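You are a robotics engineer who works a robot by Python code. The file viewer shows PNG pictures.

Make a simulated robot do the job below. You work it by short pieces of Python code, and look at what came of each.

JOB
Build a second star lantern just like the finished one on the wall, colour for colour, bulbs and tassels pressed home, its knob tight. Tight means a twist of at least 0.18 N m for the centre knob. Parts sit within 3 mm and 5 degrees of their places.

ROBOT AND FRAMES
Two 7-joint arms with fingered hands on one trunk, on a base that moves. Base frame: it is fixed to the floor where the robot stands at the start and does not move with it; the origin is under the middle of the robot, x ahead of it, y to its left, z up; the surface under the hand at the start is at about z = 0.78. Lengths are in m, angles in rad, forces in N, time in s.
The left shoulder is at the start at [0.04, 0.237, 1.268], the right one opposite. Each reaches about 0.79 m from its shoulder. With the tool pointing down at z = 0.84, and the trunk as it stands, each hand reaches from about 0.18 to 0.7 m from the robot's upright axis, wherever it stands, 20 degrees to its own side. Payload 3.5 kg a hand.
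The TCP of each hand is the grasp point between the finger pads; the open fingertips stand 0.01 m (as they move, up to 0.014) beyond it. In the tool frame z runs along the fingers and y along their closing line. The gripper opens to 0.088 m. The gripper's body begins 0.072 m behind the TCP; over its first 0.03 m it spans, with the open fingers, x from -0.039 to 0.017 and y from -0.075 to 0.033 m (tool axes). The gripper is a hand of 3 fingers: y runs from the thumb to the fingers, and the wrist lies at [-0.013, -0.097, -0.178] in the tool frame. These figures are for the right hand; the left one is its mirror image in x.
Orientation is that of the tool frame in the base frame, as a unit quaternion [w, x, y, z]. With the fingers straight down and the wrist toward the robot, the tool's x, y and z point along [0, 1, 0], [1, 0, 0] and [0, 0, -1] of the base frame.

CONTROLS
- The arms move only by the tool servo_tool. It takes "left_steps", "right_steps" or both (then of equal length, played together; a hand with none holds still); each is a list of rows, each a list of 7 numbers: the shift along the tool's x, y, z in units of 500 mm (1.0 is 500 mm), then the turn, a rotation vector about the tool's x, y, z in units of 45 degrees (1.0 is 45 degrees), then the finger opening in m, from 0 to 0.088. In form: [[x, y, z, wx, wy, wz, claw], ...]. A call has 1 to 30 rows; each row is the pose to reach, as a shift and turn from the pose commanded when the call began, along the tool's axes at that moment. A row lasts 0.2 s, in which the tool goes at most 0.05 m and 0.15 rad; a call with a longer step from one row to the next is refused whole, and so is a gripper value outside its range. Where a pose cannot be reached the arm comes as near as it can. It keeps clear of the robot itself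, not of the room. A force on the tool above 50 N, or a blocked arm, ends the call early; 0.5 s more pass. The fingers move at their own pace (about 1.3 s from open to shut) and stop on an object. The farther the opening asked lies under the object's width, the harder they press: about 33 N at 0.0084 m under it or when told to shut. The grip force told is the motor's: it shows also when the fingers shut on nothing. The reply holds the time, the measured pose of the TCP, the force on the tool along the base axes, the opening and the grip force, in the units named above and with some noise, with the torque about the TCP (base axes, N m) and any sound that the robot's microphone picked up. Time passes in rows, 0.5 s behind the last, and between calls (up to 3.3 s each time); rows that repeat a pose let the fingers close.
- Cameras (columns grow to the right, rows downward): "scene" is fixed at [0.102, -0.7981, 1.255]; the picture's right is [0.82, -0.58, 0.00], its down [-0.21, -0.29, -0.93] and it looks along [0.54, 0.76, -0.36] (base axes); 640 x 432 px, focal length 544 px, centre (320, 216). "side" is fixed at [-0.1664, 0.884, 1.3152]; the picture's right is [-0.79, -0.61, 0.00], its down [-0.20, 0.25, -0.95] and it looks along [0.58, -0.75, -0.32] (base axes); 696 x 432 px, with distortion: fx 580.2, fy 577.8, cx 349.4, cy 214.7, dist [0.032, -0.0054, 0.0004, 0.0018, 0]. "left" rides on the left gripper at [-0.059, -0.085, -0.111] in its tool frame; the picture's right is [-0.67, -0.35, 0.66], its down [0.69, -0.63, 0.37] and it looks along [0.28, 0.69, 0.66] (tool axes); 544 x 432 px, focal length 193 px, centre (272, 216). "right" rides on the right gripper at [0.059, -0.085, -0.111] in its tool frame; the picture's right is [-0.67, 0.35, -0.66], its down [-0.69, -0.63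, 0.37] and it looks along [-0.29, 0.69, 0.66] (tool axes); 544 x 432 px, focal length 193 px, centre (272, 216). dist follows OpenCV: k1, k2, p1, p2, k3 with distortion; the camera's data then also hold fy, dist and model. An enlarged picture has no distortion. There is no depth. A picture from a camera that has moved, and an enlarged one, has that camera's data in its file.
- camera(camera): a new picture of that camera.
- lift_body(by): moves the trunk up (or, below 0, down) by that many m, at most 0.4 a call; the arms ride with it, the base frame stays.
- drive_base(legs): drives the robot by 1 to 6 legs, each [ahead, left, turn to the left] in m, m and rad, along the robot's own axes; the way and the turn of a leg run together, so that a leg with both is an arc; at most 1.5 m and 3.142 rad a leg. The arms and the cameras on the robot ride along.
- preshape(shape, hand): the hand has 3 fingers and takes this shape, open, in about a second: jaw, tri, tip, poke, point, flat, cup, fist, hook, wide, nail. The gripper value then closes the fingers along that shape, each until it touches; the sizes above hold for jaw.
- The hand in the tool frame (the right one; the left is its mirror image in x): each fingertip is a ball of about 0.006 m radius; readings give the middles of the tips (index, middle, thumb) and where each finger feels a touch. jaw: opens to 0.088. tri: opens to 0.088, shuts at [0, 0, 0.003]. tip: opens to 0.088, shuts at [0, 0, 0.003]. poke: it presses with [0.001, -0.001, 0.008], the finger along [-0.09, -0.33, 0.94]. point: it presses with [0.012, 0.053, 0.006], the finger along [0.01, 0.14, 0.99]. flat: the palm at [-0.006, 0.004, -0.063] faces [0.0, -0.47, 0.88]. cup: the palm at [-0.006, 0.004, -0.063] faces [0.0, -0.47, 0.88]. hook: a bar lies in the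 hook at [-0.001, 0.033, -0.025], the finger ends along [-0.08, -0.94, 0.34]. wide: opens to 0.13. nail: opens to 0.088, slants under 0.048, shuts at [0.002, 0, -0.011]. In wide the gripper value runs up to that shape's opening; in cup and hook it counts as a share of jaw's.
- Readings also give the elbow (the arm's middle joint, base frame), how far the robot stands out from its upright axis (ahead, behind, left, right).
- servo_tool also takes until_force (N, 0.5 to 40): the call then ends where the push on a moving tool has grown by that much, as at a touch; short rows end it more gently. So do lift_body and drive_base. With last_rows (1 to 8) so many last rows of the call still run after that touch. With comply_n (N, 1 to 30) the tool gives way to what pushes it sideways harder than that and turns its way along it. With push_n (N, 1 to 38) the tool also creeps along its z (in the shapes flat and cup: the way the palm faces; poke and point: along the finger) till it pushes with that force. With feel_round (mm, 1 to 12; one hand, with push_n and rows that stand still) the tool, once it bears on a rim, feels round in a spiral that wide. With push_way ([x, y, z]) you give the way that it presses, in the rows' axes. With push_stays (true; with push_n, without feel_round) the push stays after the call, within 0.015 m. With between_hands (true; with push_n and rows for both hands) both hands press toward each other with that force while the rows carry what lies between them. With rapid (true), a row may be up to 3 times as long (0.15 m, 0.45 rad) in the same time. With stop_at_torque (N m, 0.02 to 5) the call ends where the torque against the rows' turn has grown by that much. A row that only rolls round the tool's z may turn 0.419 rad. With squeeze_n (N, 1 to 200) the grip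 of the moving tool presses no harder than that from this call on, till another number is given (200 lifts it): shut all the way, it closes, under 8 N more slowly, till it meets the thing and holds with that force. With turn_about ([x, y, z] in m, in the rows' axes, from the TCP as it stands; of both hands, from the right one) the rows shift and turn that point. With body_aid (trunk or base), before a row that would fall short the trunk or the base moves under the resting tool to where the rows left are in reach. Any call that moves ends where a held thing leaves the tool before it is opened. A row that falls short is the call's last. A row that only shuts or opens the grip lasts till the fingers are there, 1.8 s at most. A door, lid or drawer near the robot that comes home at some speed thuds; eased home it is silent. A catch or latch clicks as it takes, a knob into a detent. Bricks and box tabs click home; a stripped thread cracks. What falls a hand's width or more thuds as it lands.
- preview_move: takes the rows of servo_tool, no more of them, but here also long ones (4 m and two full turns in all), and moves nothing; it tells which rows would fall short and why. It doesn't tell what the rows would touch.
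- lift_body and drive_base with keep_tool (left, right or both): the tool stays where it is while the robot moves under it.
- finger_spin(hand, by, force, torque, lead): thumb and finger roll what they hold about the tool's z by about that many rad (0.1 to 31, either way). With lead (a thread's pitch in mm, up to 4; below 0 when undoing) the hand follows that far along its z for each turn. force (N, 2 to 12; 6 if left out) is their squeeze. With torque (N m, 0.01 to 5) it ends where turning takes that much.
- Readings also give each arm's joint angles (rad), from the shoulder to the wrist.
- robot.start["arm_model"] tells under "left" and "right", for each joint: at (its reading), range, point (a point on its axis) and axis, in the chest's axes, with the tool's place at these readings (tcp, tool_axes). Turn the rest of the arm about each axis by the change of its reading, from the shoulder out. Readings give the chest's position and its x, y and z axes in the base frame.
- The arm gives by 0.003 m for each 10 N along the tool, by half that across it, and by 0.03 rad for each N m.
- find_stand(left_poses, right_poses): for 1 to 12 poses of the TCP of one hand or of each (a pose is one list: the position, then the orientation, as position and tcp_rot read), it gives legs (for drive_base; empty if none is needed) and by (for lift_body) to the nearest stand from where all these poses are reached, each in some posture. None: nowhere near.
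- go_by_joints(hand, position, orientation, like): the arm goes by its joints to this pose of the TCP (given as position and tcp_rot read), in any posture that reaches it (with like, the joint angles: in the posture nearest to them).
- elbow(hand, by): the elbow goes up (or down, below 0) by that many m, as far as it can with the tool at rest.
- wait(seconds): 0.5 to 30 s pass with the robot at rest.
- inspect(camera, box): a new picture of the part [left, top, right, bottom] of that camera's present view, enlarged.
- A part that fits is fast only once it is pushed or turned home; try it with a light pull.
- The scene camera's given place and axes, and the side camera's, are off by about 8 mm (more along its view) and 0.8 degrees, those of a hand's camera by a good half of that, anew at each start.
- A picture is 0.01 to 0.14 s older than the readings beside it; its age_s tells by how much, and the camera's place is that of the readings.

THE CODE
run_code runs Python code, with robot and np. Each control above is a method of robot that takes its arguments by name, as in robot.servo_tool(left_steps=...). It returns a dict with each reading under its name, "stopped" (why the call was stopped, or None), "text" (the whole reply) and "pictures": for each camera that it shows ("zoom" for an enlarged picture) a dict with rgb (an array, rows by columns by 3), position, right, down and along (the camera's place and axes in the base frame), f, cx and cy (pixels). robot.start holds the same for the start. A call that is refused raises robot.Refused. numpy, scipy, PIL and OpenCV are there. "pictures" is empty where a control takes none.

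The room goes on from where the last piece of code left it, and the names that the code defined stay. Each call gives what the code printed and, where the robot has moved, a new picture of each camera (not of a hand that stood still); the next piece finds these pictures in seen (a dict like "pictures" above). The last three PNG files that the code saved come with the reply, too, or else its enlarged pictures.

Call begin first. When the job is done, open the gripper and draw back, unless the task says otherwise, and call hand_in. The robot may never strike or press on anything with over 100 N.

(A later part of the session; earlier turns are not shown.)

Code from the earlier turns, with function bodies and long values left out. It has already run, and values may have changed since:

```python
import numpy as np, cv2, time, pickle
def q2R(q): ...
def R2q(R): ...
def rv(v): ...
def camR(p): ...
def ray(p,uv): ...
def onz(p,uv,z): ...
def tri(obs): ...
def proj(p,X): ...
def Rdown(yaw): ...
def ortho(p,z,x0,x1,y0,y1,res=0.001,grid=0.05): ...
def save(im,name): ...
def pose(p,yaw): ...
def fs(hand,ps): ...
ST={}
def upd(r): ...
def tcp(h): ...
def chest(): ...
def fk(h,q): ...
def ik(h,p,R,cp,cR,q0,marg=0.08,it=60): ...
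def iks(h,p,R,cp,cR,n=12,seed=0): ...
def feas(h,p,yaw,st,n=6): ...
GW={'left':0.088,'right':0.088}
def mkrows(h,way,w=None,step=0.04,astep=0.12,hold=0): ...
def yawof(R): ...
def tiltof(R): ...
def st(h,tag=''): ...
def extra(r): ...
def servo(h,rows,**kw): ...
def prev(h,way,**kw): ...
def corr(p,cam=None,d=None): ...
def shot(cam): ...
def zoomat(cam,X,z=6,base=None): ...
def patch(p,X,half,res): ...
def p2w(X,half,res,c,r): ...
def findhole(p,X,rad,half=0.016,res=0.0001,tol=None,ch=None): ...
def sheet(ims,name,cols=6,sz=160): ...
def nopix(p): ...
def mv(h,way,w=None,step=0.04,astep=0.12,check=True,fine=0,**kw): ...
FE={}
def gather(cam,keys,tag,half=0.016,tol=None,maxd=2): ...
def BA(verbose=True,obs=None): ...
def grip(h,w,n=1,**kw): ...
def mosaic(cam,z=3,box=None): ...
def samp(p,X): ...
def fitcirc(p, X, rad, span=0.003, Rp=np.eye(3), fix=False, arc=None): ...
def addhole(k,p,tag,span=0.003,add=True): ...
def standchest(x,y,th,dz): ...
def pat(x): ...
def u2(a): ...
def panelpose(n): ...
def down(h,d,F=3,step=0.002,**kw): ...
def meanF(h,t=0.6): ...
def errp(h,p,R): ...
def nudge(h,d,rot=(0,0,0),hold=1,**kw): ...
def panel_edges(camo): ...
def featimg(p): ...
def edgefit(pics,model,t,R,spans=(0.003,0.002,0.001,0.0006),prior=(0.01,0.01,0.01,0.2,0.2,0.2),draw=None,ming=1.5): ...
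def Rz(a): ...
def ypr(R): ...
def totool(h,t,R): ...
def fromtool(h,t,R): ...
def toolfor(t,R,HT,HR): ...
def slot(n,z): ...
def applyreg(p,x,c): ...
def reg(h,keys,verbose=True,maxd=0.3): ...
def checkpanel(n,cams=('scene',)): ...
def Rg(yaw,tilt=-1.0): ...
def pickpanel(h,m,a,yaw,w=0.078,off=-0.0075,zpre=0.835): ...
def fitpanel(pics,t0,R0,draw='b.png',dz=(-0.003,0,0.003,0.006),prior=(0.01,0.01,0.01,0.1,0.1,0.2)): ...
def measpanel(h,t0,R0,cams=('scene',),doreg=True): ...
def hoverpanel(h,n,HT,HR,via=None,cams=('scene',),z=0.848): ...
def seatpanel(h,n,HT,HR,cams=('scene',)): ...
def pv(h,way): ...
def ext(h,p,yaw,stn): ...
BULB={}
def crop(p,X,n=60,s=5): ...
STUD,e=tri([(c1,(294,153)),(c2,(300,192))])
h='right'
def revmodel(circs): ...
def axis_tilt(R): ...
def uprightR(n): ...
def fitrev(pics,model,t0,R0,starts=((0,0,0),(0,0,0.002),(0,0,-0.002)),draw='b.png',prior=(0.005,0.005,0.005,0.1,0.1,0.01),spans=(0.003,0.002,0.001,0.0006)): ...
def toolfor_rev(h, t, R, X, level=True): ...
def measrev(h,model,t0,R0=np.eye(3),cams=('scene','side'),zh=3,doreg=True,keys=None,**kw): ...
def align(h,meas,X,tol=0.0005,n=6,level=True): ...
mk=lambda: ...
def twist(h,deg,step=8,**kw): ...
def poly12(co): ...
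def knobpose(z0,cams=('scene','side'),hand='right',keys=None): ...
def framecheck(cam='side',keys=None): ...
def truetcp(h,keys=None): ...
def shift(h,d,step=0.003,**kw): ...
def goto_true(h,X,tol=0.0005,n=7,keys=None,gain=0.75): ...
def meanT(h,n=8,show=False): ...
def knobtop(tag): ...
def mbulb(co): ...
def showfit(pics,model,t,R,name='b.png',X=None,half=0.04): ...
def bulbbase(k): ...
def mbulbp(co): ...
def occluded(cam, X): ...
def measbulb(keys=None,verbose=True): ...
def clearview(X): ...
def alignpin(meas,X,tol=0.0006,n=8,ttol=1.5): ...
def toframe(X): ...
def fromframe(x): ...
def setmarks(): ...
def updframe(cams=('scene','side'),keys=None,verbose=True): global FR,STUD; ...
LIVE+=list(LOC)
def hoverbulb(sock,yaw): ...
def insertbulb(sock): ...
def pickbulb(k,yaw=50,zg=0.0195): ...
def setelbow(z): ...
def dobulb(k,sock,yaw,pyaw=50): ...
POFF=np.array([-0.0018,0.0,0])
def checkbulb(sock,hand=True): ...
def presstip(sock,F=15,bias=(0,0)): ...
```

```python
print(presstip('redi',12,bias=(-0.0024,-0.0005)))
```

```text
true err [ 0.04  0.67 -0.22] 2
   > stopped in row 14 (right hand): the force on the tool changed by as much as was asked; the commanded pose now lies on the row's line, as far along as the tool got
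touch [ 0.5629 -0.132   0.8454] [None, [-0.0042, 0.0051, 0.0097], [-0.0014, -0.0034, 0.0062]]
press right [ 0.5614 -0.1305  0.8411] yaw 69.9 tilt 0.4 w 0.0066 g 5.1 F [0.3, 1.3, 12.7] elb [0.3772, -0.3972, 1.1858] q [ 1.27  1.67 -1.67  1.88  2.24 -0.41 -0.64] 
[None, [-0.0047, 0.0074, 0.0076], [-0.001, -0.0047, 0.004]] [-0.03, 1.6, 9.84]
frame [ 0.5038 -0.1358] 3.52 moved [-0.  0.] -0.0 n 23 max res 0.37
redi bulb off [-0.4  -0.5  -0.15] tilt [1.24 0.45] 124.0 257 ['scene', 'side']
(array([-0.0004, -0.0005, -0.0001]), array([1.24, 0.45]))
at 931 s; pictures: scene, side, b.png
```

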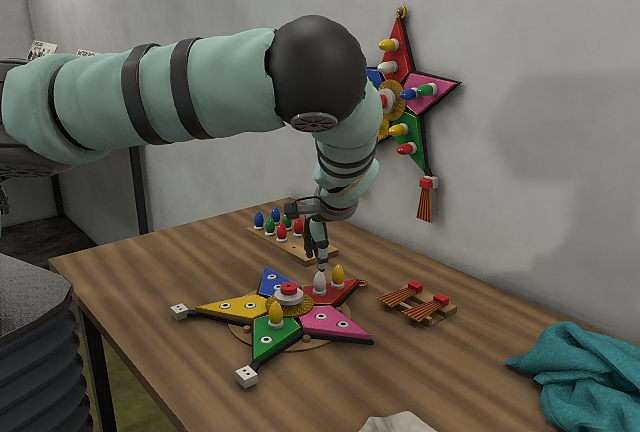

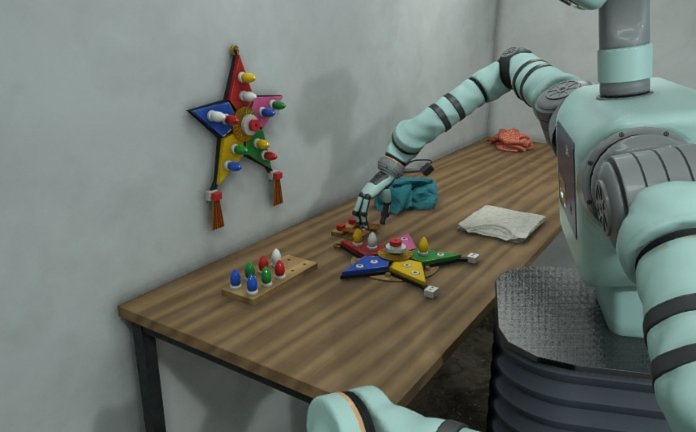

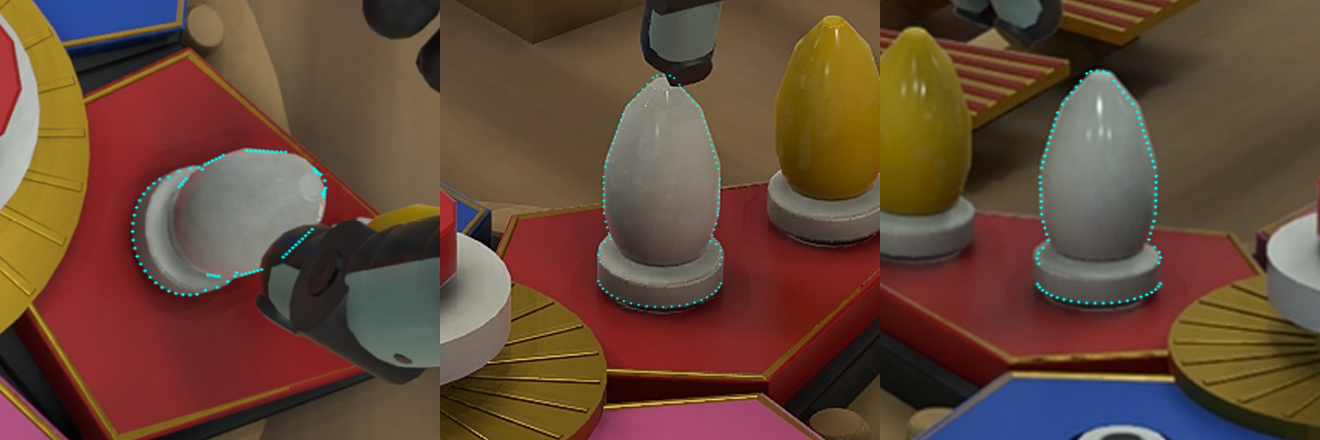

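```python
POFF=np.array([-0.003,0.0002,0])
def dobulb(k,sock,yaw,pyaw=50):
    if not pickbulb(k,pyaw): print('PICK FAILED');return False
    hoverbulb(sock,yaw)
    if not insertbulb(sock): print('INSERT FAILED');return False
    e,tl=presstip(sock);b=np.zeros(2)
    for i in range(2):
        if np.hypot(*tl)<2.2 and e[2]<0.0005: break
        b=b-0.04*np.radians(tl)*0.9;e,tl=presstip(sock,14,bias=tuple(b))
    save(zoomat('side',np.r_[STUD[:2],0.81],4)['rgb'],'a.png')
    return np.hypot(*tl)<2.8 and e[2]<0.0006
print(dobulb('whiteF','blueo',40))
```

```text
whiteF seen off [-0.1 -0.6  0.4] 49.0 84
shut right [0.6809 0.065  0.8123] yaw 49.8 tilt 0.4 w 0.0149 g 8.3 F [-0.4, -0.5, -0.1] elb [0.4726, -0.2143, 1.1449] q [ 1.54  0.97 -1.82  1.3   1.64 -0.44  0.47] 
[[0.0045, 0.0085, 0.0034], [-0.005, 0.0081, 0.0028], [0.0002, -0.0108, 0.0022]]
hover right [ 0.5273 -0.0373  0.8383] yaw 39.9 tilt 0.4 w 0.0143 g 8.2 F [-0.7, 0.0, -0.6] elb [0.4233, -0.3434, 1.1833] q [ 1.49  1.45 -1.83  2.18  0.76 -0.79  1.61] 
   e [-2.97  0.23  6.99] tilt [1.56 1.75]
   e [-0.39  0.53 -0.24] tilt [3.36 0.28]
   e [-0.51  0.11  0.51] tilt [ 0.29 -0.21]
   > stopped in row 11 (right hand): the force on the tool changed by as much as was asked; the commanded pose now lies on the row's line, as far along as the tool got
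bulb base [ 0.5291 -0.0368  0.8072] tilt [-0.99 -1.18] 108.0 252 ['scene', 'side'] in hand [ 1.4 -1.2 19.5]
   depth [-0.1   0.37 -2.96]
push right [ 0.5304 -0.0365  0.8233] yaw 40.0 tilt 3.6 w 0.0148 g 11.5 F [0.0, -0.1, 5.6] elb [0.4233, -0.3425, 1.1664] q [ 1.39  1.42 -1.79  2.18  0.61 -0.83  1.7 ] 
bulb base [ 0.5291 -0.0365  0.8054] tilt [ 0.78 -0.46] 107.0 243 ['scene', 'side'] in hand [ 1.4 -2.6 17.5]
frame [ 0.5038 -0.1358] 3.52 moved [-0.01 -0.01] 0.0 n 21 max res 0.38
blueo bulb off [-0.68 -0.12  4.23] tilt [1.21 0.04] 119.0 254 ['scene', 'side']
true err [-0.5  -0.08  0.13] 3
   > stopped in row 11 (right hand): the force on the tool changed by as much as was asked; the commanded pose now lies on the row's line, as far along as the tool got
touch [ 0.5283 -0.0336  0.8502] [None, [-0.004, 0.0061, 0.0097], [-0.0013, -0.0042, 0.0053]]
   > heard: snap
press right [ 0.5277 -0.0335  0.8406] yaw 39.8 tilt 0.6 w 0.0067 g 4.7 F [-1.6, -1.0, 15.5] elb [0.42, -0.3419, 1.1767] q [ 1.46  1.44 -1.78  2.18  0.78 -0.81  1.59] 
[None, [-0.0048, 0.0064, 0.0078], [0.0001, -0.0044, 0.0038]] [-0.63, -0.06, 11.1]
frame [ 0.5038 -0.1358] 3.51 moved [0.01 0.01] -0.01 n 21 max res 0.39
blueo bulb off [-0.52 -0.04 -0.22] tilt [1.6  0.72] 111.0 259 ['scene', 'side']
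True
at 973 s; pictures: scene, right, side, b.png, a.png
```

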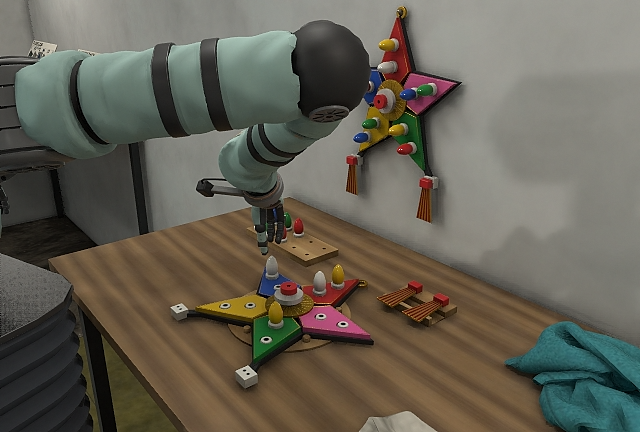

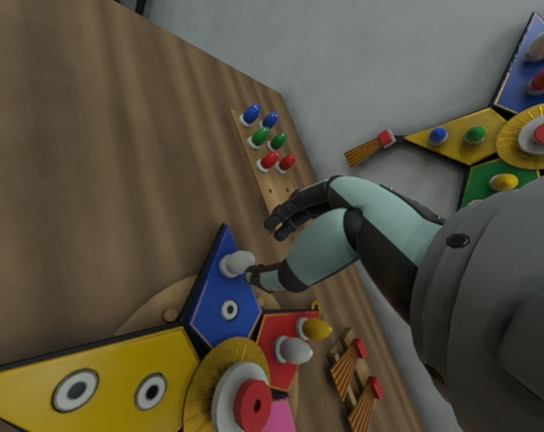

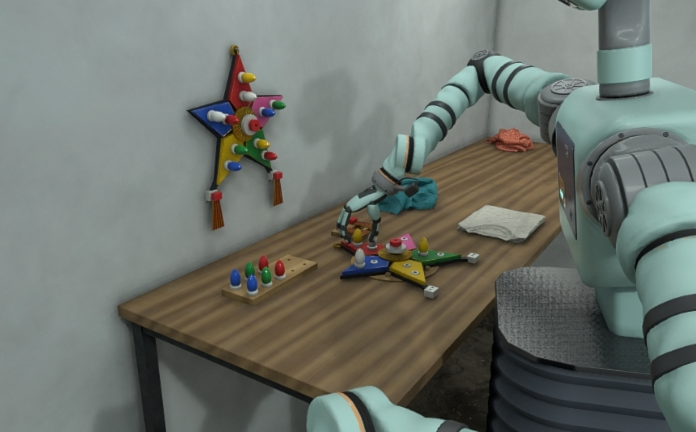

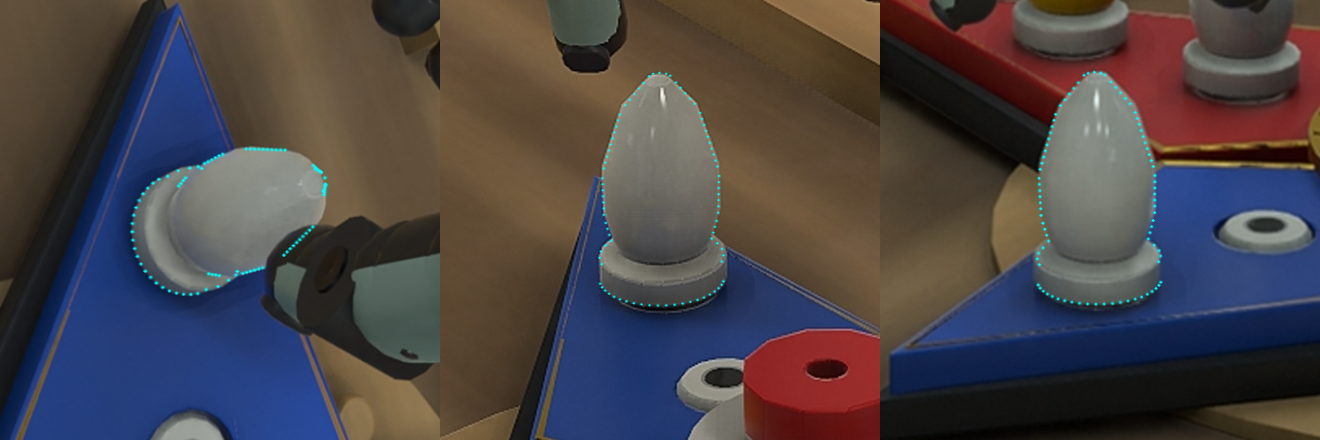

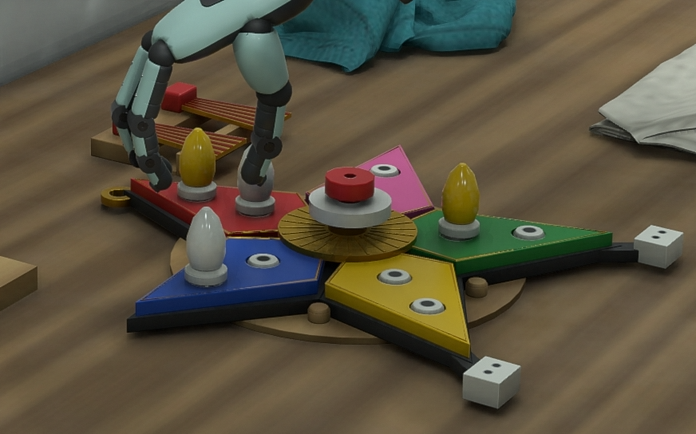

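```python
print(dobulb('redN','bluei',20))
```

```text
redN seen off [ 0.2 -0.6  0.2] 49.0 84
shut right [0.6325 0.1009 0.8119] yaw 50.0 tilt 0.0 w 0.014 g 10.4 F [-0.2, -0.5, -0.1] elb [0.4743, -0.203, 1.1467] q [ 1.56  0.94 -1.82  1.46  1.28 -0.5   0.93] 
[[0.0042, 0.0099, 0.0025], [-0.0049, 0.0096, 0.0026], [0.0001, -0.0103, 0.0031]]
hover right [ 0.5213 -0.0748  0.8414] yaw 20.0 tilt 0.3 w 0.0147 g 12.2 F [-0.3, 0.3, 0.7] elb [0.4154, -0.3528, 1.1882] q [ 1.48  1.49 -1.86  2.28  0.78 -1.09  2.03] 
   e [0.94 1.11 8.95] tilt [ 0.61 -0.06]
   e [ 0.7   0.35 -0.39] tilt [-0.18 -0.54]
   e [ 0.57  0.6  -0.5 ] tilt [-0.23 -0.49]
   e [ 0.26 -0.33  0.2 ] tilt [-0.3  -0.59]
   > stopped in row 11 (right hand): the force on the tool changed by as much as was asked; the commanded pose now lies on the row's line, as far along as the tool got
bulb base [ 0.5194 -0.0755  0.8073] tilt [-0.74 -1.12] 113.0 267 ['scene', 'side'] in hand [ 0.2  1.4 19.6]
   depth [ 0.21  0.36 -2.85]
push right [ 0.5189 -0.0761  0.8227] yaw 20.0 tilt 0.3 w 0.0142 g 12.2 F [0.2, -0.7, 7.1] elb [0.4208, -0.3515, 1.1752] q [ 1.42  1.46 -1.86  2.25  0.71 -1.08  2.07] 
bulb base [ 0.5191 -0.0751  0.8055] tilt [-1.58  1.51] 98.0 247 ['scene', 'side'] in hand [-0.2  0.7 17.3]
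frame [ 0.5038 -0.1358] 3.5 moved [ 0.   -0.01] -0.0 n 19 max res 0.39
bluei bulb off [-0.49  0.72  4.3 ] tilt [-1.46  1.69] 136.0 243 ['scene', 'side']
true err [ 0.13 -0.33  0.81] 2
   > stopped in row 9 (right hand): the force on the tool changed by as much as was asked; the commanded pose now lies on the row's line, as far along as the tool got
touch [ 0.517  -0.0735  0.8492] [None, [-0.0041, 0.0054, 0.0103], [-0.0014, -0.0041, 0.0062]]
   > heard: snap
press right [ 0.5193 -0.0723  0.842 ] yaw 20.0 tilt 0.7 w 0.0057 g 4.6 F [1.6, -0.8, 14.1] elb [0.4133, -0.3572, 1.1832] q [ 1.44  1.48 -1.82  2.29  0.76 -1.12  2.05] 
[[0.004, 0.0032, 0.0053], [-0.0043, 0.0073, 0.0087], [-0.0011, -0.0062, 0.0035]] [0.52, -1.0, 11.17]
frame [ 0.5038 -0.1357] 3.55 moved [-0.03  0.08] 0.04 n 19 max res 0.4
bluei bulb off [-0.5   0.43 -0.06] tilt [0.03 2.28] 133.0 239 ['scene', 'side']
true err [-0.44  1.8   0.47] 7
   > stopped in row 16 (right hand): the force on the tool changed by as much as was asked; the commanded pose now lies on the row's line, as far along as the tool got
touch [ 0.5197 -0.0737  0.845 ] [None, [-0.0038, 0.006, 0.01], [0.0003, -0.0056, 0.0073]]
press right [ 0.5168 -0.0723  0.8417] yaw 20.0 tilt 0.3 w 0.0062 g 5.3 F [0.7, -1.2, 14.5] elb [0.4109, -0.3574, 1.1828] q [ 1.42  1.49 -1.8   2.29  0.77 -1.11  2.03] 
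[[0.0055, 0.0023, 0.0058], [-0.0035, 0.0083, 0.0084], [-0.0015, -0.0049, 0.0038]] [0.97, -1.49, 11.55]
frame [ 0.5038 -0.1356] 3.58 moved [0.01 0.07] 0.03 n 19 max res 0.39
bluei bulb off [-0.48  0.4  -0.11] tilt [0.77 1.89] 129.0 241 ['scene', 'side']
True
at 1033 s; pictures: scene, right, side, b.png, a.png
```

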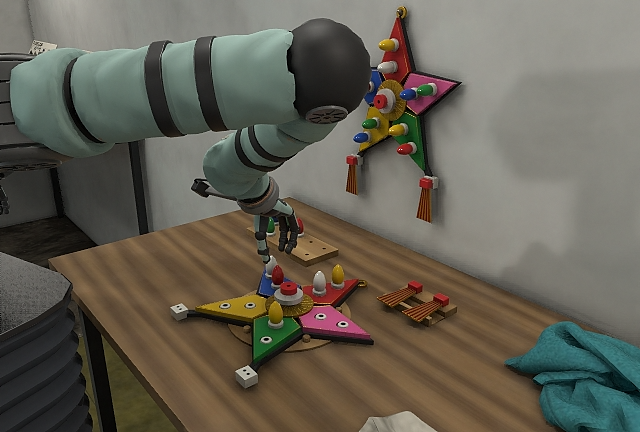

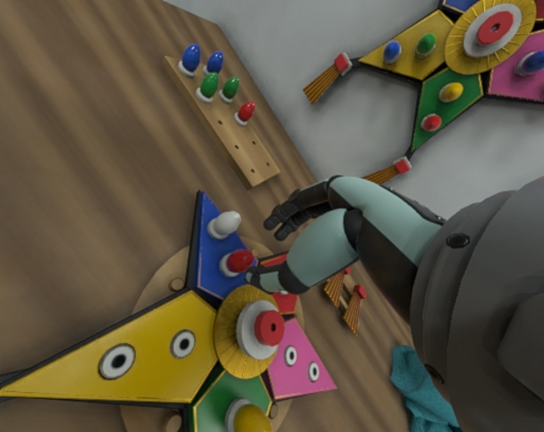

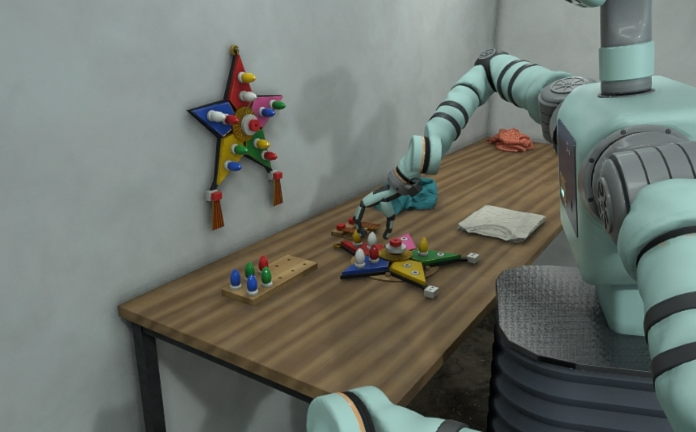

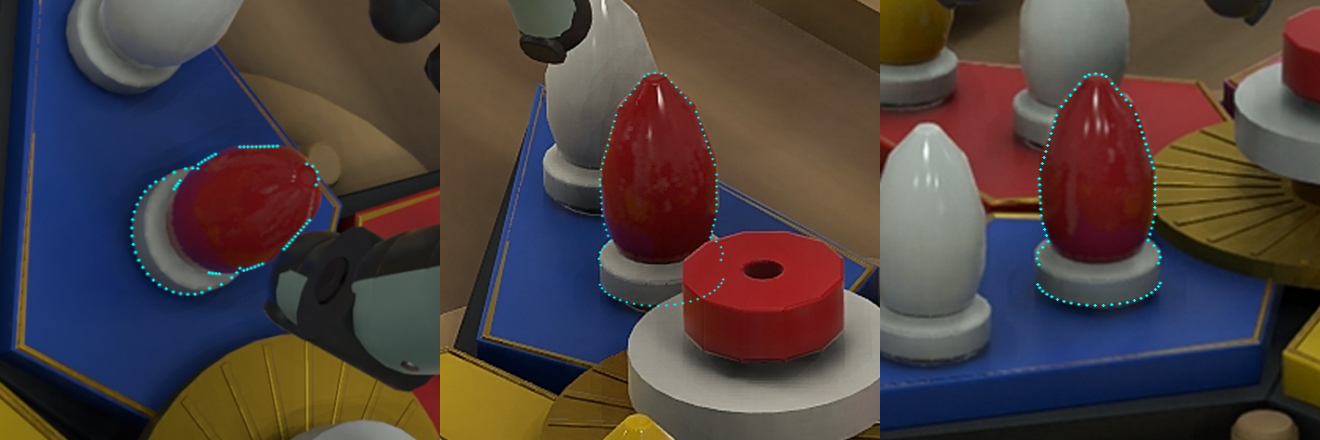

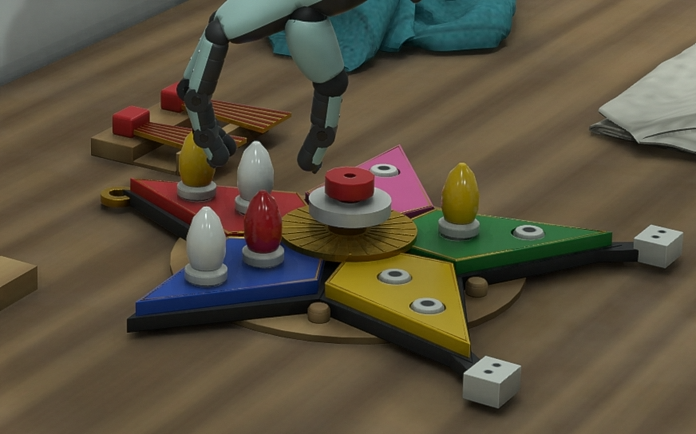

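```python
X=FE['greeno'][0];B=bulbbase('redF')
pv(h,[(B+[0,0,0.08],50),(B+[0,0,0.02],50),(B+[0,0,0.1],50),(X+[0,0,0.09],100),(X+[0,0,0.02],100)])
pv(h,[(B+[0,0,0.08],50),(bulbbase('blueF')+[0,0,0.08],50),(bulbbase('blueF')+[0,0,0.02],50)])
print(dobulb('redF','greeno',100))
```

```text
8 every row is in reach
4 every row is in reach
redF seen off [0.5 0.1 0.2] 56.0 84
shut right [0.6766 0.1056 0.8141] yaw 50.0 tilt 0.7 w 0.0154 g 8.3 F [0.1, 0.5, 0.9] elb [0.4739, -0.1846, 1.1316] q [ 1.52  0.86 -1.76  1.22  1.59 -0.48  0.55] 
[[0.0049, 0.0066, 0.0029], [-0.0053, 0.0073, 0.0028], [-0.0011, -0.0114, 0.0019]]
hover right [ 0.4225 -0.2003  0.841 ] yaw 100.1 tilt 0.4 w 0.0159 g 8.6 F [-0.1, 0.1, 0.1] elb [0.3088, -0.4368, 1.2252] q [ 1.16  1.95 -1.76  2.16  2.64 -0.64 -1.48] 
   e [-1.29 -2.36  6.15] tilt [0.11 2.44]
   e [0.03 0.29 0.21] tilt [ 0.2  -0.73]
   > stopped in row 11 (right hand): the force on the tool changed by as much as was asked; the commanded pose now lies on the row's line, as far along as the tool got
bulb base [ 0.4251 -0.201   0.8073] tilt [1.57 0.93] 110.0 262 ['scene', 'side'] in hand [ 0.7 -1.9 19.3]
   depth [-0.26 -0.5  -2.91]
push right [ 0.4255 -0.2011  0.8233] yaw 100.0 tilt 2.3 w 0.0156 g 12.4 F [0.0, -0.8, 5.0] elb [0.3199, -0.4364, 1.213] q [ 1.13  1.9  -1.78  2.11  2.78 -0.61 -1.66] 
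bulb base [ 0.425  -0.201   0.8058] tilt [1.61 0.94] 103.0 260 ['scene', 'side'] in hand [-0.4 -1.3 17.7]
frame [ 0.5038 -0.1356] 3.58 moved [-0.01 -0.  ] -0.0 n 16 max res 0.37
greeno bulb off [-0.03 -0.61  4.56] tilt [1.88 0.64] 112.0 257 ['scene', 'side']
true err [0.76 0.88 0.94] 7
   > stopped in row 11 (right hand): the force on the tool changed by as much as was asked; the commanded pose now lies on the row's line, as far along as the tool got
touch [ 0.4215 -0.202   0.8483] [None, [-0.0047, 0.005, 0.0095], [-0.0015, -0.005, 0.0065]]
   > heard: snap
press right [ 0.422  -0.201   0.8414] yaw 100.0 tilt 0.5 w 0.0048 g 5.3 F [-1.5, 0.1, 14.9] elb [0.3072, -0.4395, 1.2261] q [ 1.13  1.96 -1.72  2.17  2.64 -0.62 -1.5 ] 
[None, [-0.0061, 0.0055, 0.0084], [-0.0021, -0.0063, 0.0051]] [-1.46, -0.09, 11.09]
frame [ 0.5044 -0.1359] 4.07 moved [ 0.57 -0.29] 0.49 n 17 max res 0.38
greeno bulb off [ 0.03 -0.49 -0.36] tilt [2.27 0.94] 136.0 258 ['scene', 'side']
true err [ 0.45 -0.51  0.24] 3
   > stopped in row 13 (right hand): the force on the tool changed by as much as was asked; the commanded pose now lies on the row's line, as far along as the tool got
touch [ 0.4223 -0.2028  0.8446] [None, [-0.0043, 0.0059, 0.0088], None]
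press right [ 0.4206 -0.2021  0.8416] yaw 100.2 tilt 0.5 w 0.0058 g 5.2 F [0.0, 0.8, 14.7] elb [0.3078, -0.4385, 1.2232] q [ 1.11  1.96 -1.7   2.17  2.64 -0.63 -1.49] 
[None, [-0.0055, 0.0078, 0.0078], [-0.0021, -0.005, 0.0051]] [-1.6, 0.15, 11.85]
frame [ 0.5046 -0.1361] 4.37 moved [ 0.22 -0.15] 0.3 n 16 max res 0.44
greeno bulb off [-0.01 -0.42 -0.58] tilt [0.56 0.88] 135.0 251 ['scene', 'side']
True
at 1094 s; pictures: scene, right, side, b.png, a.png
```

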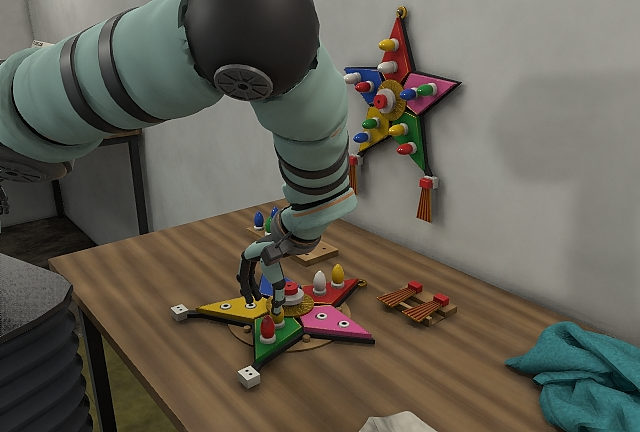

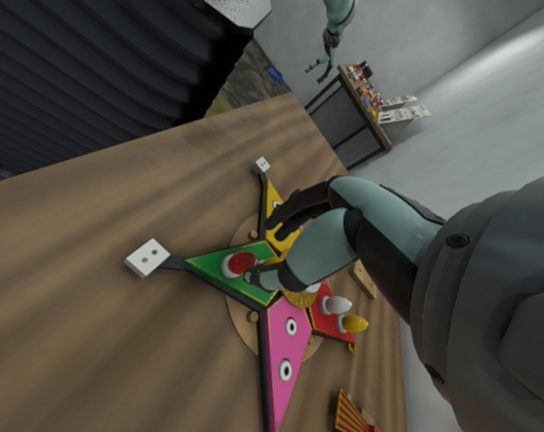

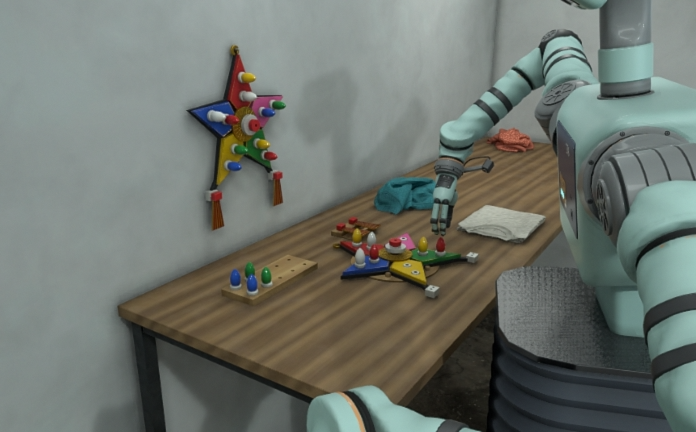

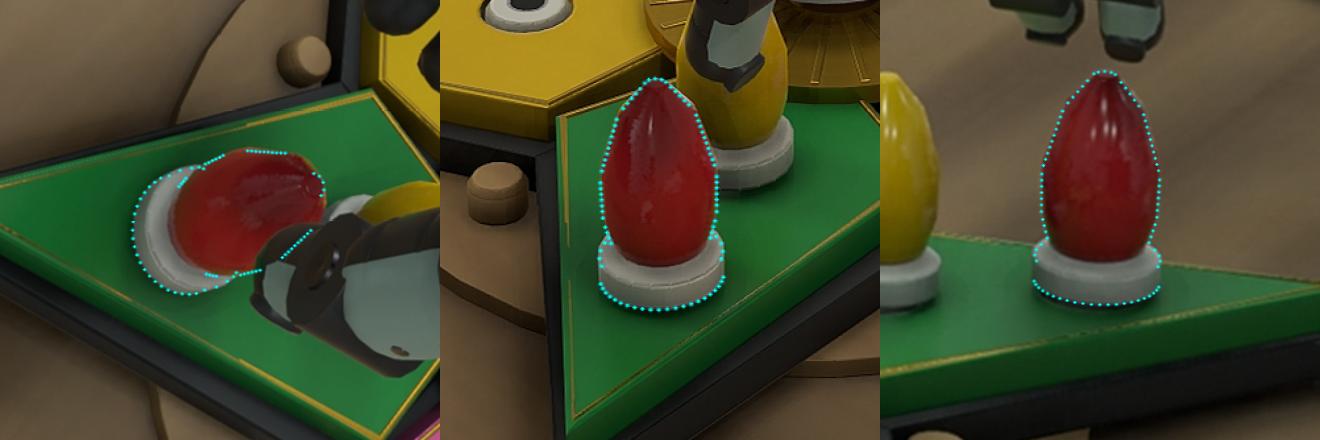

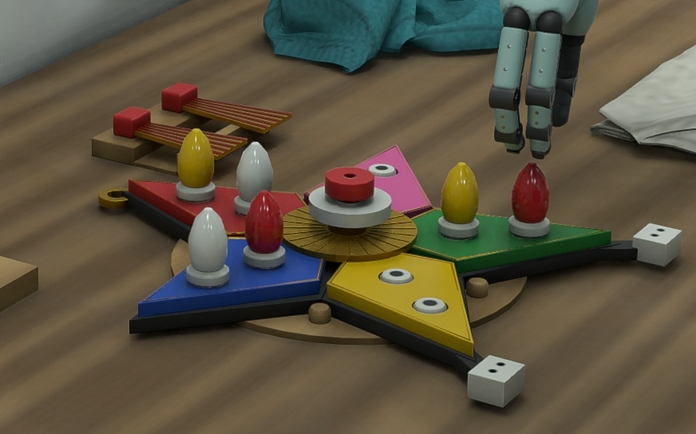

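```python
import inspect as _i
print(BULB)
print(st('right'))
p=shot('scene'); save(p['rgb'],'scene.png')
p=shot('side'); save(p['rgb'],'side.png')
p=shot('right'); save(p['rgb'],'right.png')
```

```text
{'blueN': array([0.6249, 0.1849, 0.8339]), 'greenN': array([0.6284, 0.1432, 0.8338]), 'redN': array([0.632 , 0.1012, 0.8338]), 'whiteN': array([0.6358, 0.0594, 0.8337]), 'yellowN': array([0.6395, 0.0178, 0.8337]), 'blueF': array([0.6687, 0.1887, 0.8337]), 'greenF': array([0.6722, 0.147 , 0.834 ]), 'redF': array([0.6761, 0.105 , 0.8335]), 'whiteF': array([0.6797, 0.0635, 0.8333]), 'yellowF': array([0.6831, 0.0213, 0.8337])}
 right [ 0.4221 -0.2038  0.865 ] yaw 100.0 tilt 0.5 w 0.0345 g 0.0 F [0.8, -0.2, -0.2] elb [0.2919, -0.4379, 1.239] q [ 1.13  2.02 -1.66  2.2   2.64 -0.7  -1.41] 
None
at 1094 s; pictures: scene.png, side.png, right.png
```

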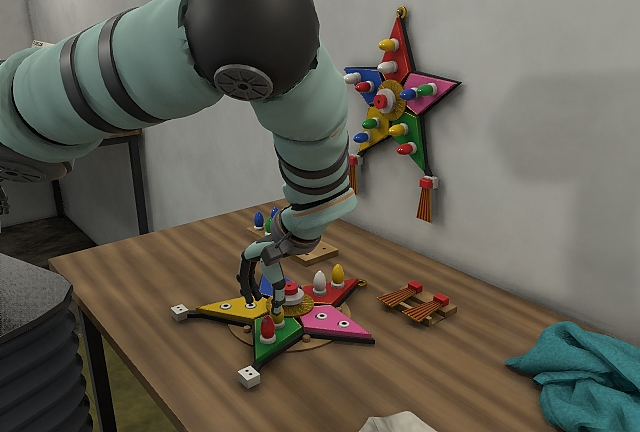

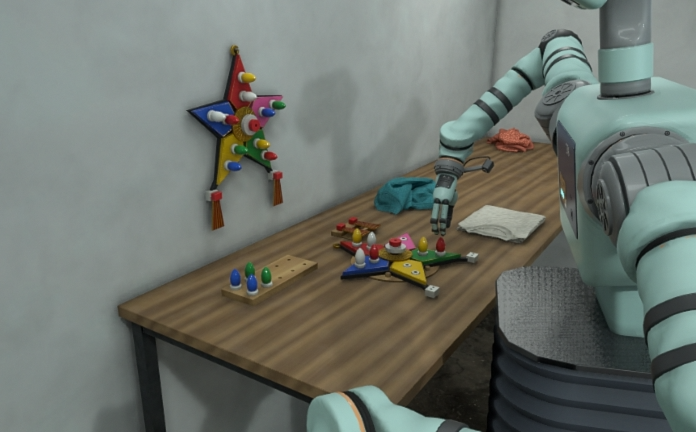

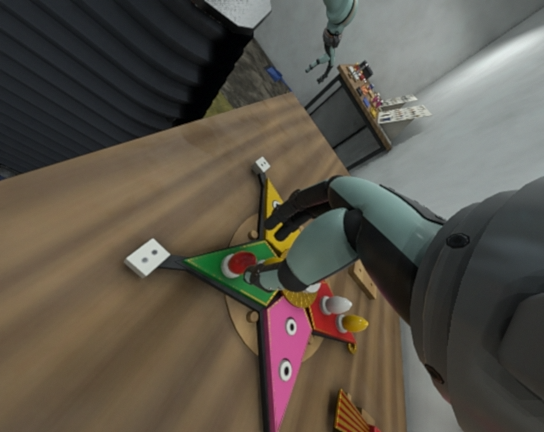

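```python
print(dobulb('greenN','pinko',30))
```

```text
greenN seen off [-0.  -1.2  0. ] 47.0 84
shut right [0.6279 0.1428 0.8141] yaw 50.1 tilt 0.6 w 0.0152 g 10.6 F [-1.2, 0.5, 0.4] elb [0.4722, -0.1872, 1.1076] q [ 1.43  0.84 -1.56  1.38  1.27 -0.69  0.9 ] 
[[0.0044, 0.0098, 0.0033], [-0.0064, 0.0095, 0.003], [0.0, -0.0101, 0.0022]]
hover right [ 0.5421 -0.2304  0.839 ] yaw 30.0 tilt 0.2 w 0.0135 g 11.9 F [-0.2, -0.1, 0.0] elb [0.3091, -0.4368, 1.2173] q [ 1.16  1.93 -1.73  2.13  0.7  -0.35  1.26] 
   e [-0.95 -1.03  6.3 ] tilt [ 1.3 -1. ]
   e [-0.16  0.11  0.36] tilt [ 1.68 -0.97]
   > stopped in row 12 (right hand): the force on the tool changed by as much as was asked; the commanded pose now lies on the row's line, as far along as the tool got
bulb base [ 0.5437 -0.2308  0.807 ] tilt [ 1.7  -3.03] 93.0 252 ['scene', 'side'] in hand [-1.7  0.8 20. ]
   depth [ 0.03  0.15 -3.17]
push right [ 0.5422 -0.2302  0.8256] yaw 29.9 tilt 0.1 w 0.0136 g 12.0 F [-0.2, 0.2, 6.4] elb [0.3257, -0.4313, 1.2112] q [ 1.12  1.89 -1.73  2.1   0.55 -0.34  1.4 ] 
bulb base [ 0.5439 -0.2306  0.8057] tilt [ 0.46 -2.42] 91.0 243 ['scene', 'side'] in hand [-1.3  1.4 20.7]
frame [ 0.5046 -0.1361] 4.36 moved [-0.    0.01] -0.01 n 15 max res 0.29
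pinko bulb off [ 0.01 -0.54  4.36] tilt [ 2.14 -3.06] 115.0 250 ['scene', 'side']
true err [-0.28 -0.21  0.35] 3
   > stopped in row 11 (right hand): the force on the tool changed by as much as was asked; the commanded pose now lies on the row's line, as far along as the tool got
touch [ 0.5426 -0.2272  0.848 ] [None, None, [-0.0028, -0.0047, 0.0065]]
   > heard: snap
press right [ 0.5414 -0.2254  0.8384] yaw 30.1 tilt 0.4 w 0.0058 g 6.0 F [1.2, 2.3, 11.4] elb [0.3187, -0.4322, 1.2187] q [ 1.13  1.92 -1.7   2.13  0.66 -0.36  1.31] 
[None, [-0.0072, 0.0065, 0.0058], [-0.0021, -0.0068, 0.0052]] [0.18, 1.43, 10.3]
frame [ 0.5045 -0.1361] 4.41 moved [-0.09 -0.09] 0.05 n 15 max res 0.3
pinko bulb off [-0.08 -0.44  0.11] tilt [ 1.91 -2.7 ] 123.0 256 ['scene', 'side']
true err [-0.35  0.13 -1.11] 7
   > stopped in row 16 (right hand): the force on the tool changed by as much as was asked; the commanded pose now lies on the row's line, as far along as the tool got
touch [ 0.5401 -0.225   0.8443] [None, [-0.0065, 0.0043, 0.0073], [-0.0036, -0.0057, 0.0058]]
press right [ 0.5411 -0.2237  0.8354] yaw 30.0 tilt 0.3 w 0.0046 g 0.2 F [-0.5, 6.5, 11.6] elb [0.3196, -0.4321, 1.2166] q [ 1.11  1.91 -1.68  2.14  0.63 -0.36  1.34] 
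[None, [-0.008, 0.0073, 0.0087], [-0.0034, -0.008, 0.0051]] [0.75, 2.45, 10.23]
frame [ 0.5042 -0.1363] 4.45 moved [-0.26 -0.19] 0.04 n 15 max res 0.29
pinko bulb off [-0.08 -0.46  0.28] tilt [ 0.51 -2.9 ] 117.0 257 ['scene', 'side']
true err [ 2.08 -2.31 -1.37] 7
   > stopped in row 16 (right hand): the force on the tool changed by as much as was asked; the commanded pose now lies on the row's line, as far along as the tool got
touch [ 0.5412 -0.2268  0.8449] [None, [-0.0068, 0.0043, 0.0072], [-0.0027, -0.0061, 0.0061]]
press right [ 0.5405 -0.2237  0.8368] yaw 30.0 tilt 0.2 w 0.0052 g 10.3 F [-0.2, 3.4, 11.2] elb [0.319, -0.4306, 1.2144] q [ 1.09  1.91 -1.66  2.14  0.65 -0.36  1.32] 
[None, [-0.0078, 0.0066, 0.0064], [0.0012, -0.0052, 0.0073]] [-0.16, 2.34, 10.59]
frame [ 0.5041 -0.1364] 4.5 moved [-0.16 -0.12] 0.05 n 15 max res 0.46
pinko bulb off [-0.07 -0.47  0.13] tilt [ 1.44 -2.84] 122.0 250 ['scene', 'side']
False
at 1177 s; pictures: scene, right, side, b.png, a.png
```

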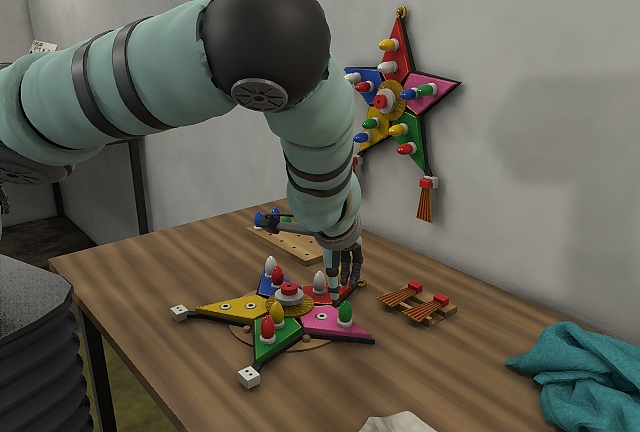

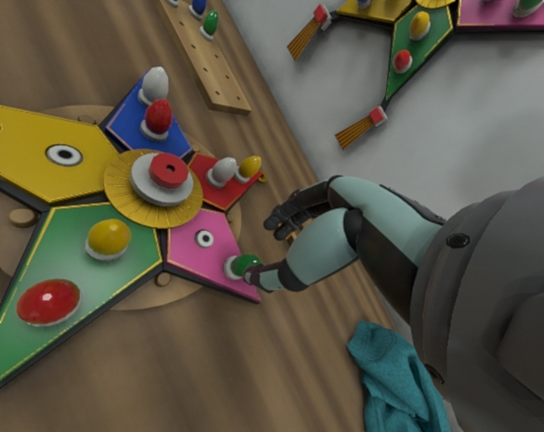

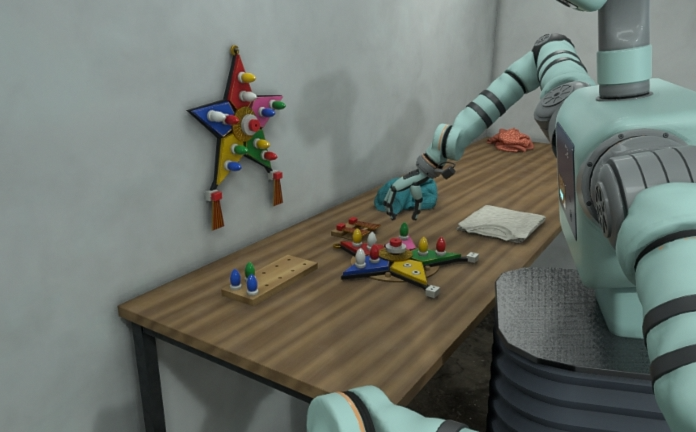

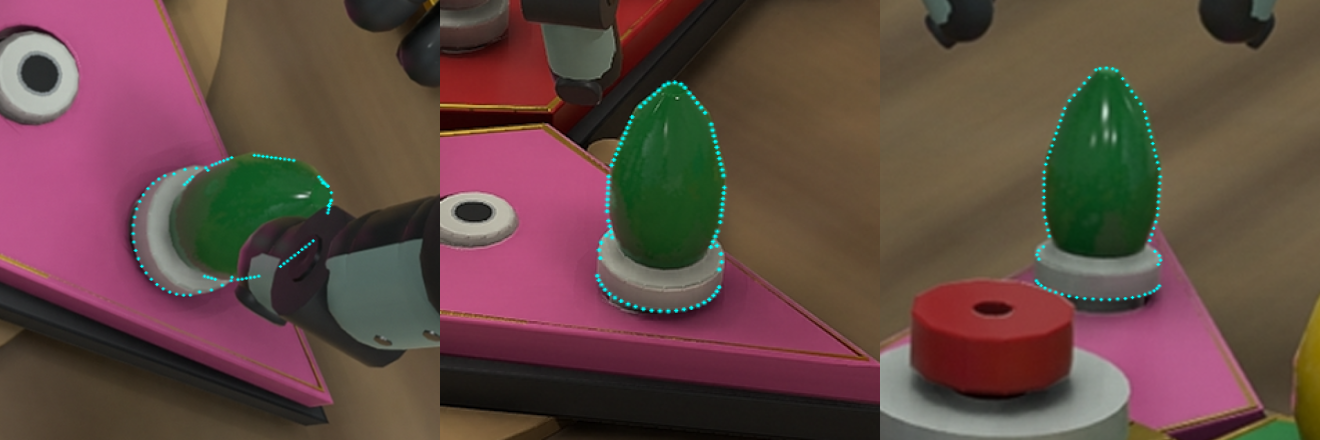

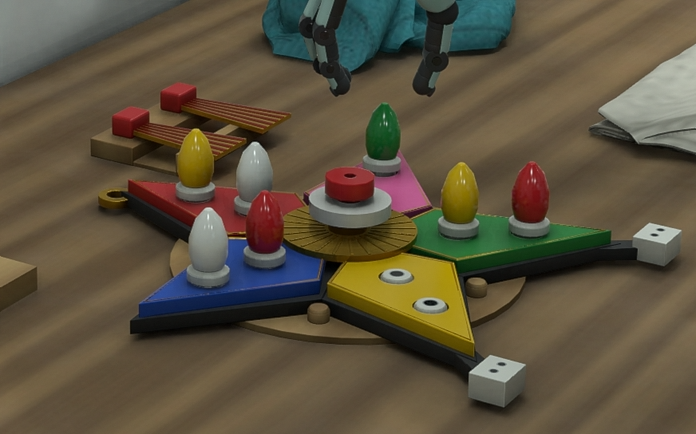

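```python
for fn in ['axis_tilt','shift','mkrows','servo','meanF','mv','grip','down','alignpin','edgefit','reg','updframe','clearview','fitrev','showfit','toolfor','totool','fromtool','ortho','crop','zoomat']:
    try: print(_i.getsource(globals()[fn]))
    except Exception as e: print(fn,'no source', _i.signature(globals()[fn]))
print(axis_tilt(np.array([[1,0,0.05],[0,1,0],[-0.05,0,1.]])))
print({k:v for k,v in ST.items() if 'tip' in k})
```

```text
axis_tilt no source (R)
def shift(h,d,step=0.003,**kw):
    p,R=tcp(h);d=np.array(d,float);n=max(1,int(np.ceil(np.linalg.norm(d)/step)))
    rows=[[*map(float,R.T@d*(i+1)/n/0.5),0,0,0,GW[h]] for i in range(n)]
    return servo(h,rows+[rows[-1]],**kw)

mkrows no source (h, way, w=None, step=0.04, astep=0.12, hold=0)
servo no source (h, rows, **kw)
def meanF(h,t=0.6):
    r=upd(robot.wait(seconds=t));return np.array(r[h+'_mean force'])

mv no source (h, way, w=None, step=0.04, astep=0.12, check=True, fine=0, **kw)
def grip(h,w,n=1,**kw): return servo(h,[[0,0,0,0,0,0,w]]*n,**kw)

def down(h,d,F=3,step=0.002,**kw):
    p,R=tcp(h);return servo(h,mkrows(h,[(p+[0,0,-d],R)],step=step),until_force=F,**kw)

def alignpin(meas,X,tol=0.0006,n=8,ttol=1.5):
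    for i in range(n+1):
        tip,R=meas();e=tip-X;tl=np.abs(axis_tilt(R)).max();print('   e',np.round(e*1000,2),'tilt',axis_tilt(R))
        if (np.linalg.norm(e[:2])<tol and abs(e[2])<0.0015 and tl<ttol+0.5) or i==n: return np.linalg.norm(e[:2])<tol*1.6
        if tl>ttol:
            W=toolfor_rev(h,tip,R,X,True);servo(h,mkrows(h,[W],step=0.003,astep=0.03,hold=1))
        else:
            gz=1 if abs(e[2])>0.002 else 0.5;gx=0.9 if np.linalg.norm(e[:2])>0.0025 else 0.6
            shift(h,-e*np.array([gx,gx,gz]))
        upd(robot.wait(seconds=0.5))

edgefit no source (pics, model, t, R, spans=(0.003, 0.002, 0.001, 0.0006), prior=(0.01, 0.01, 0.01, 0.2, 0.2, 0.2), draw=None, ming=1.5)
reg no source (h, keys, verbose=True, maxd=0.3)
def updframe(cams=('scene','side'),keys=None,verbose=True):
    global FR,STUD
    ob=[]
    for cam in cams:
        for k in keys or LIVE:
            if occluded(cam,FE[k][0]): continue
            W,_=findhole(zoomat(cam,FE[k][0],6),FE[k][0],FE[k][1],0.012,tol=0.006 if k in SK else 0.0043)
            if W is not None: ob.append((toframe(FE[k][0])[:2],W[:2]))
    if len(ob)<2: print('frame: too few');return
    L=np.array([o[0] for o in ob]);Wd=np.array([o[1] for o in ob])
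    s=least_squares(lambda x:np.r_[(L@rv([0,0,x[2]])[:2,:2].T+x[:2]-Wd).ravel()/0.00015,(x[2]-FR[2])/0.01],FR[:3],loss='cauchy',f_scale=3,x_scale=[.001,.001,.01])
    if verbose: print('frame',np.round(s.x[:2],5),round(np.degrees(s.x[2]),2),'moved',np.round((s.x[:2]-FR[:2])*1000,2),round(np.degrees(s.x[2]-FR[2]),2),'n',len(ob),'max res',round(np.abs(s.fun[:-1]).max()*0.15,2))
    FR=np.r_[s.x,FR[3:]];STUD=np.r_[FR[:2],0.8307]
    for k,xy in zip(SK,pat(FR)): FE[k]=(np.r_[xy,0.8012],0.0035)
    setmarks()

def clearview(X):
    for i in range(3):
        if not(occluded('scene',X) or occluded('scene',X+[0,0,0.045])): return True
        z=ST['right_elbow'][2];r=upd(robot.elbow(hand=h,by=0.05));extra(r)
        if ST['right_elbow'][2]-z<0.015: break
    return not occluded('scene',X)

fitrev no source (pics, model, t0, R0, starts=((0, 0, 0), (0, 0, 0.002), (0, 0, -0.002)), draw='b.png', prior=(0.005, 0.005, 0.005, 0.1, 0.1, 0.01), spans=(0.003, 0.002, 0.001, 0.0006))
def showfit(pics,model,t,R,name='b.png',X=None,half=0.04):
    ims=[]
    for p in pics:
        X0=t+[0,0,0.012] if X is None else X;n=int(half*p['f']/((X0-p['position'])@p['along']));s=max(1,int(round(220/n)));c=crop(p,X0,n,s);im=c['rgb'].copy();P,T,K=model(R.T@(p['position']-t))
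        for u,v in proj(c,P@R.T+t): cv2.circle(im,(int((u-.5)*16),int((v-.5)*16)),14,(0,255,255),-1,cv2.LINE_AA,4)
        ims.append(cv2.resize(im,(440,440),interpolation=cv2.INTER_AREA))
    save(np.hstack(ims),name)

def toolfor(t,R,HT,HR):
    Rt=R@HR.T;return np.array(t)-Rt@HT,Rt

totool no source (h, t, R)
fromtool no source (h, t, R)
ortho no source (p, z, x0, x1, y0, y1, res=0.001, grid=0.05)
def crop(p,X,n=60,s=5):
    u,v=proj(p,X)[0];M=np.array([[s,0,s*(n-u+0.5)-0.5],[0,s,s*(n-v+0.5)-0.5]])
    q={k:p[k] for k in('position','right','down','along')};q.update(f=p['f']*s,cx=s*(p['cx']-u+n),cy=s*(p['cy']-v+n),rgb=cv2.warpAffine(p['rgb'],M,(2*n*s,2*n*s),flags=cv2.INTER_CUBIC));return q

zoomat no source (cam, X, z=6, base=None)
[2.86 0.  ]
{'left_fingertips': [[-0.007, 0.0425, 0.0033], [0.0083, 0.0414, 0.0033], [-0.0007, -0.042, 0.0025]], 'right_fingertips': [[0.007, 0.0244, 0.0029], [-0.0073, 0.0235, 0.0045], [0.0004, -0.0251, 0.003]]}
at 1177 s; pictures: none, as the robot has not moved
```

```python
def straighten(sock,e,tl,F=9,over=0.0):
    X=FE[sock][0];Rt=Rg(yawof(tcp(h)[1]),0);off=Rt@POFF
    d=e[:2]+0.040*np.radians(tl)
    mv(h,(np.r_[X[:2]+d,0.862]-off,Rt),w=0.003,step=0.01,squeeze_n=33);grip(h,0.003,2)
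    goto_true(h,np.r_[X[:2]+d,0.857]-off,tol=0.0007,gain=0.55)
    F0=meanF(h)
    shift(h,[0,0,-0.016],step=0.001,until_force=3);print('touch',tcp(h)[0],ST.get(h+'_touch'))
    servo(h,[[0,0,0,0,0,0,GW[h]]]*8,push_n=F);st(h,'press');print(ST.get(h+'_touch'),meanF(h)-F0)
    dd=-0.040*np.radians(tl);dd=dd*(1+over/np.linalg.norm(dd))
    R=tcp(h)[1];v=R.T@np.r_[dd,0]/0.5
    servo(h,[[*map(float,v*(i+1)/5),0,0,0,GW[h]] for i in range(5)]+[[*map(float,v),0,0,0,GW[h]]]*4,push_n=F);st(h,'moved');print(ST.get(h+'_touch'),meanF(h)-F0)
    servo(h,mkrows(h,[(tcp(h)[0]+[0,0,0.004],None)],step=0.004,hold=1));servo(h,mkrows(h,[(tcp(h)[0]+[0,0,0.025],None)],w=0.036,step=0.008))
    upd(robot.wait(seconds=0.5));updframe();return checkbulb(sock)
e,tl=straighten('pinko',np.array([-0.00007,-0.00047,0]),np.array([1.44,-2.84]))
```

```text
true err [-0.03  1.11 -1.43] 7
   > stopped in row 13 (right hand): the force on the tool changed by as much as was asked; the commanded pose now lies on the row's line, as far along as the tool got
touch [ 0.5426 -0.2312  0.8466] [None, [-0.0043, 0.0062, 0.0087], [-0.0014, -0.0047, 0.0066]]
press right [ 0.5419 -0.2298  0.843 ] yaw 30.0 tilt 0.5 w 0.0056 g 4.9 F [0.3, -0.1, 7.6] elb [0.3119, -0.4345, 1.2208] q [ 1.09  1.93 -1.64  2.14  0.7  -0.36  1.27] 
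[[0.0029, 0.0031, 0.0067], [-0.004, 0.0066, 0.0097], [-0.0012, -0.0043, 0.0052]] [-0.17  0.02  8.64]
moved right [ 0.542  -0.2295  0.8427] yaw 30.0 tilt 0.8 w 0.0047 g 4.7 F [1.5, -2.0, 9.6] elb [0.3125, -0.4328, 1.2217] q [ 1.09  1.93 -1.64  2.14  0.69 -0.36  1.28] 
[None, [-0.0037, 0.0062, 0.0105], [-0.0005, -0.0051, 0.0053]] [ 1.36 -2.15  9.58]
frame [ 0.5038 -0.1362] 4.37 moved [-0.3   0.21] -0.13 n 15 max res 0.46
pinko bulb off [-0.22 -0.01 -0.4 ] tilt [0.39 0.44] 119.0 251 ['scene', 'side']
at 1198 s; pictures: scene, right, side, b.png
```

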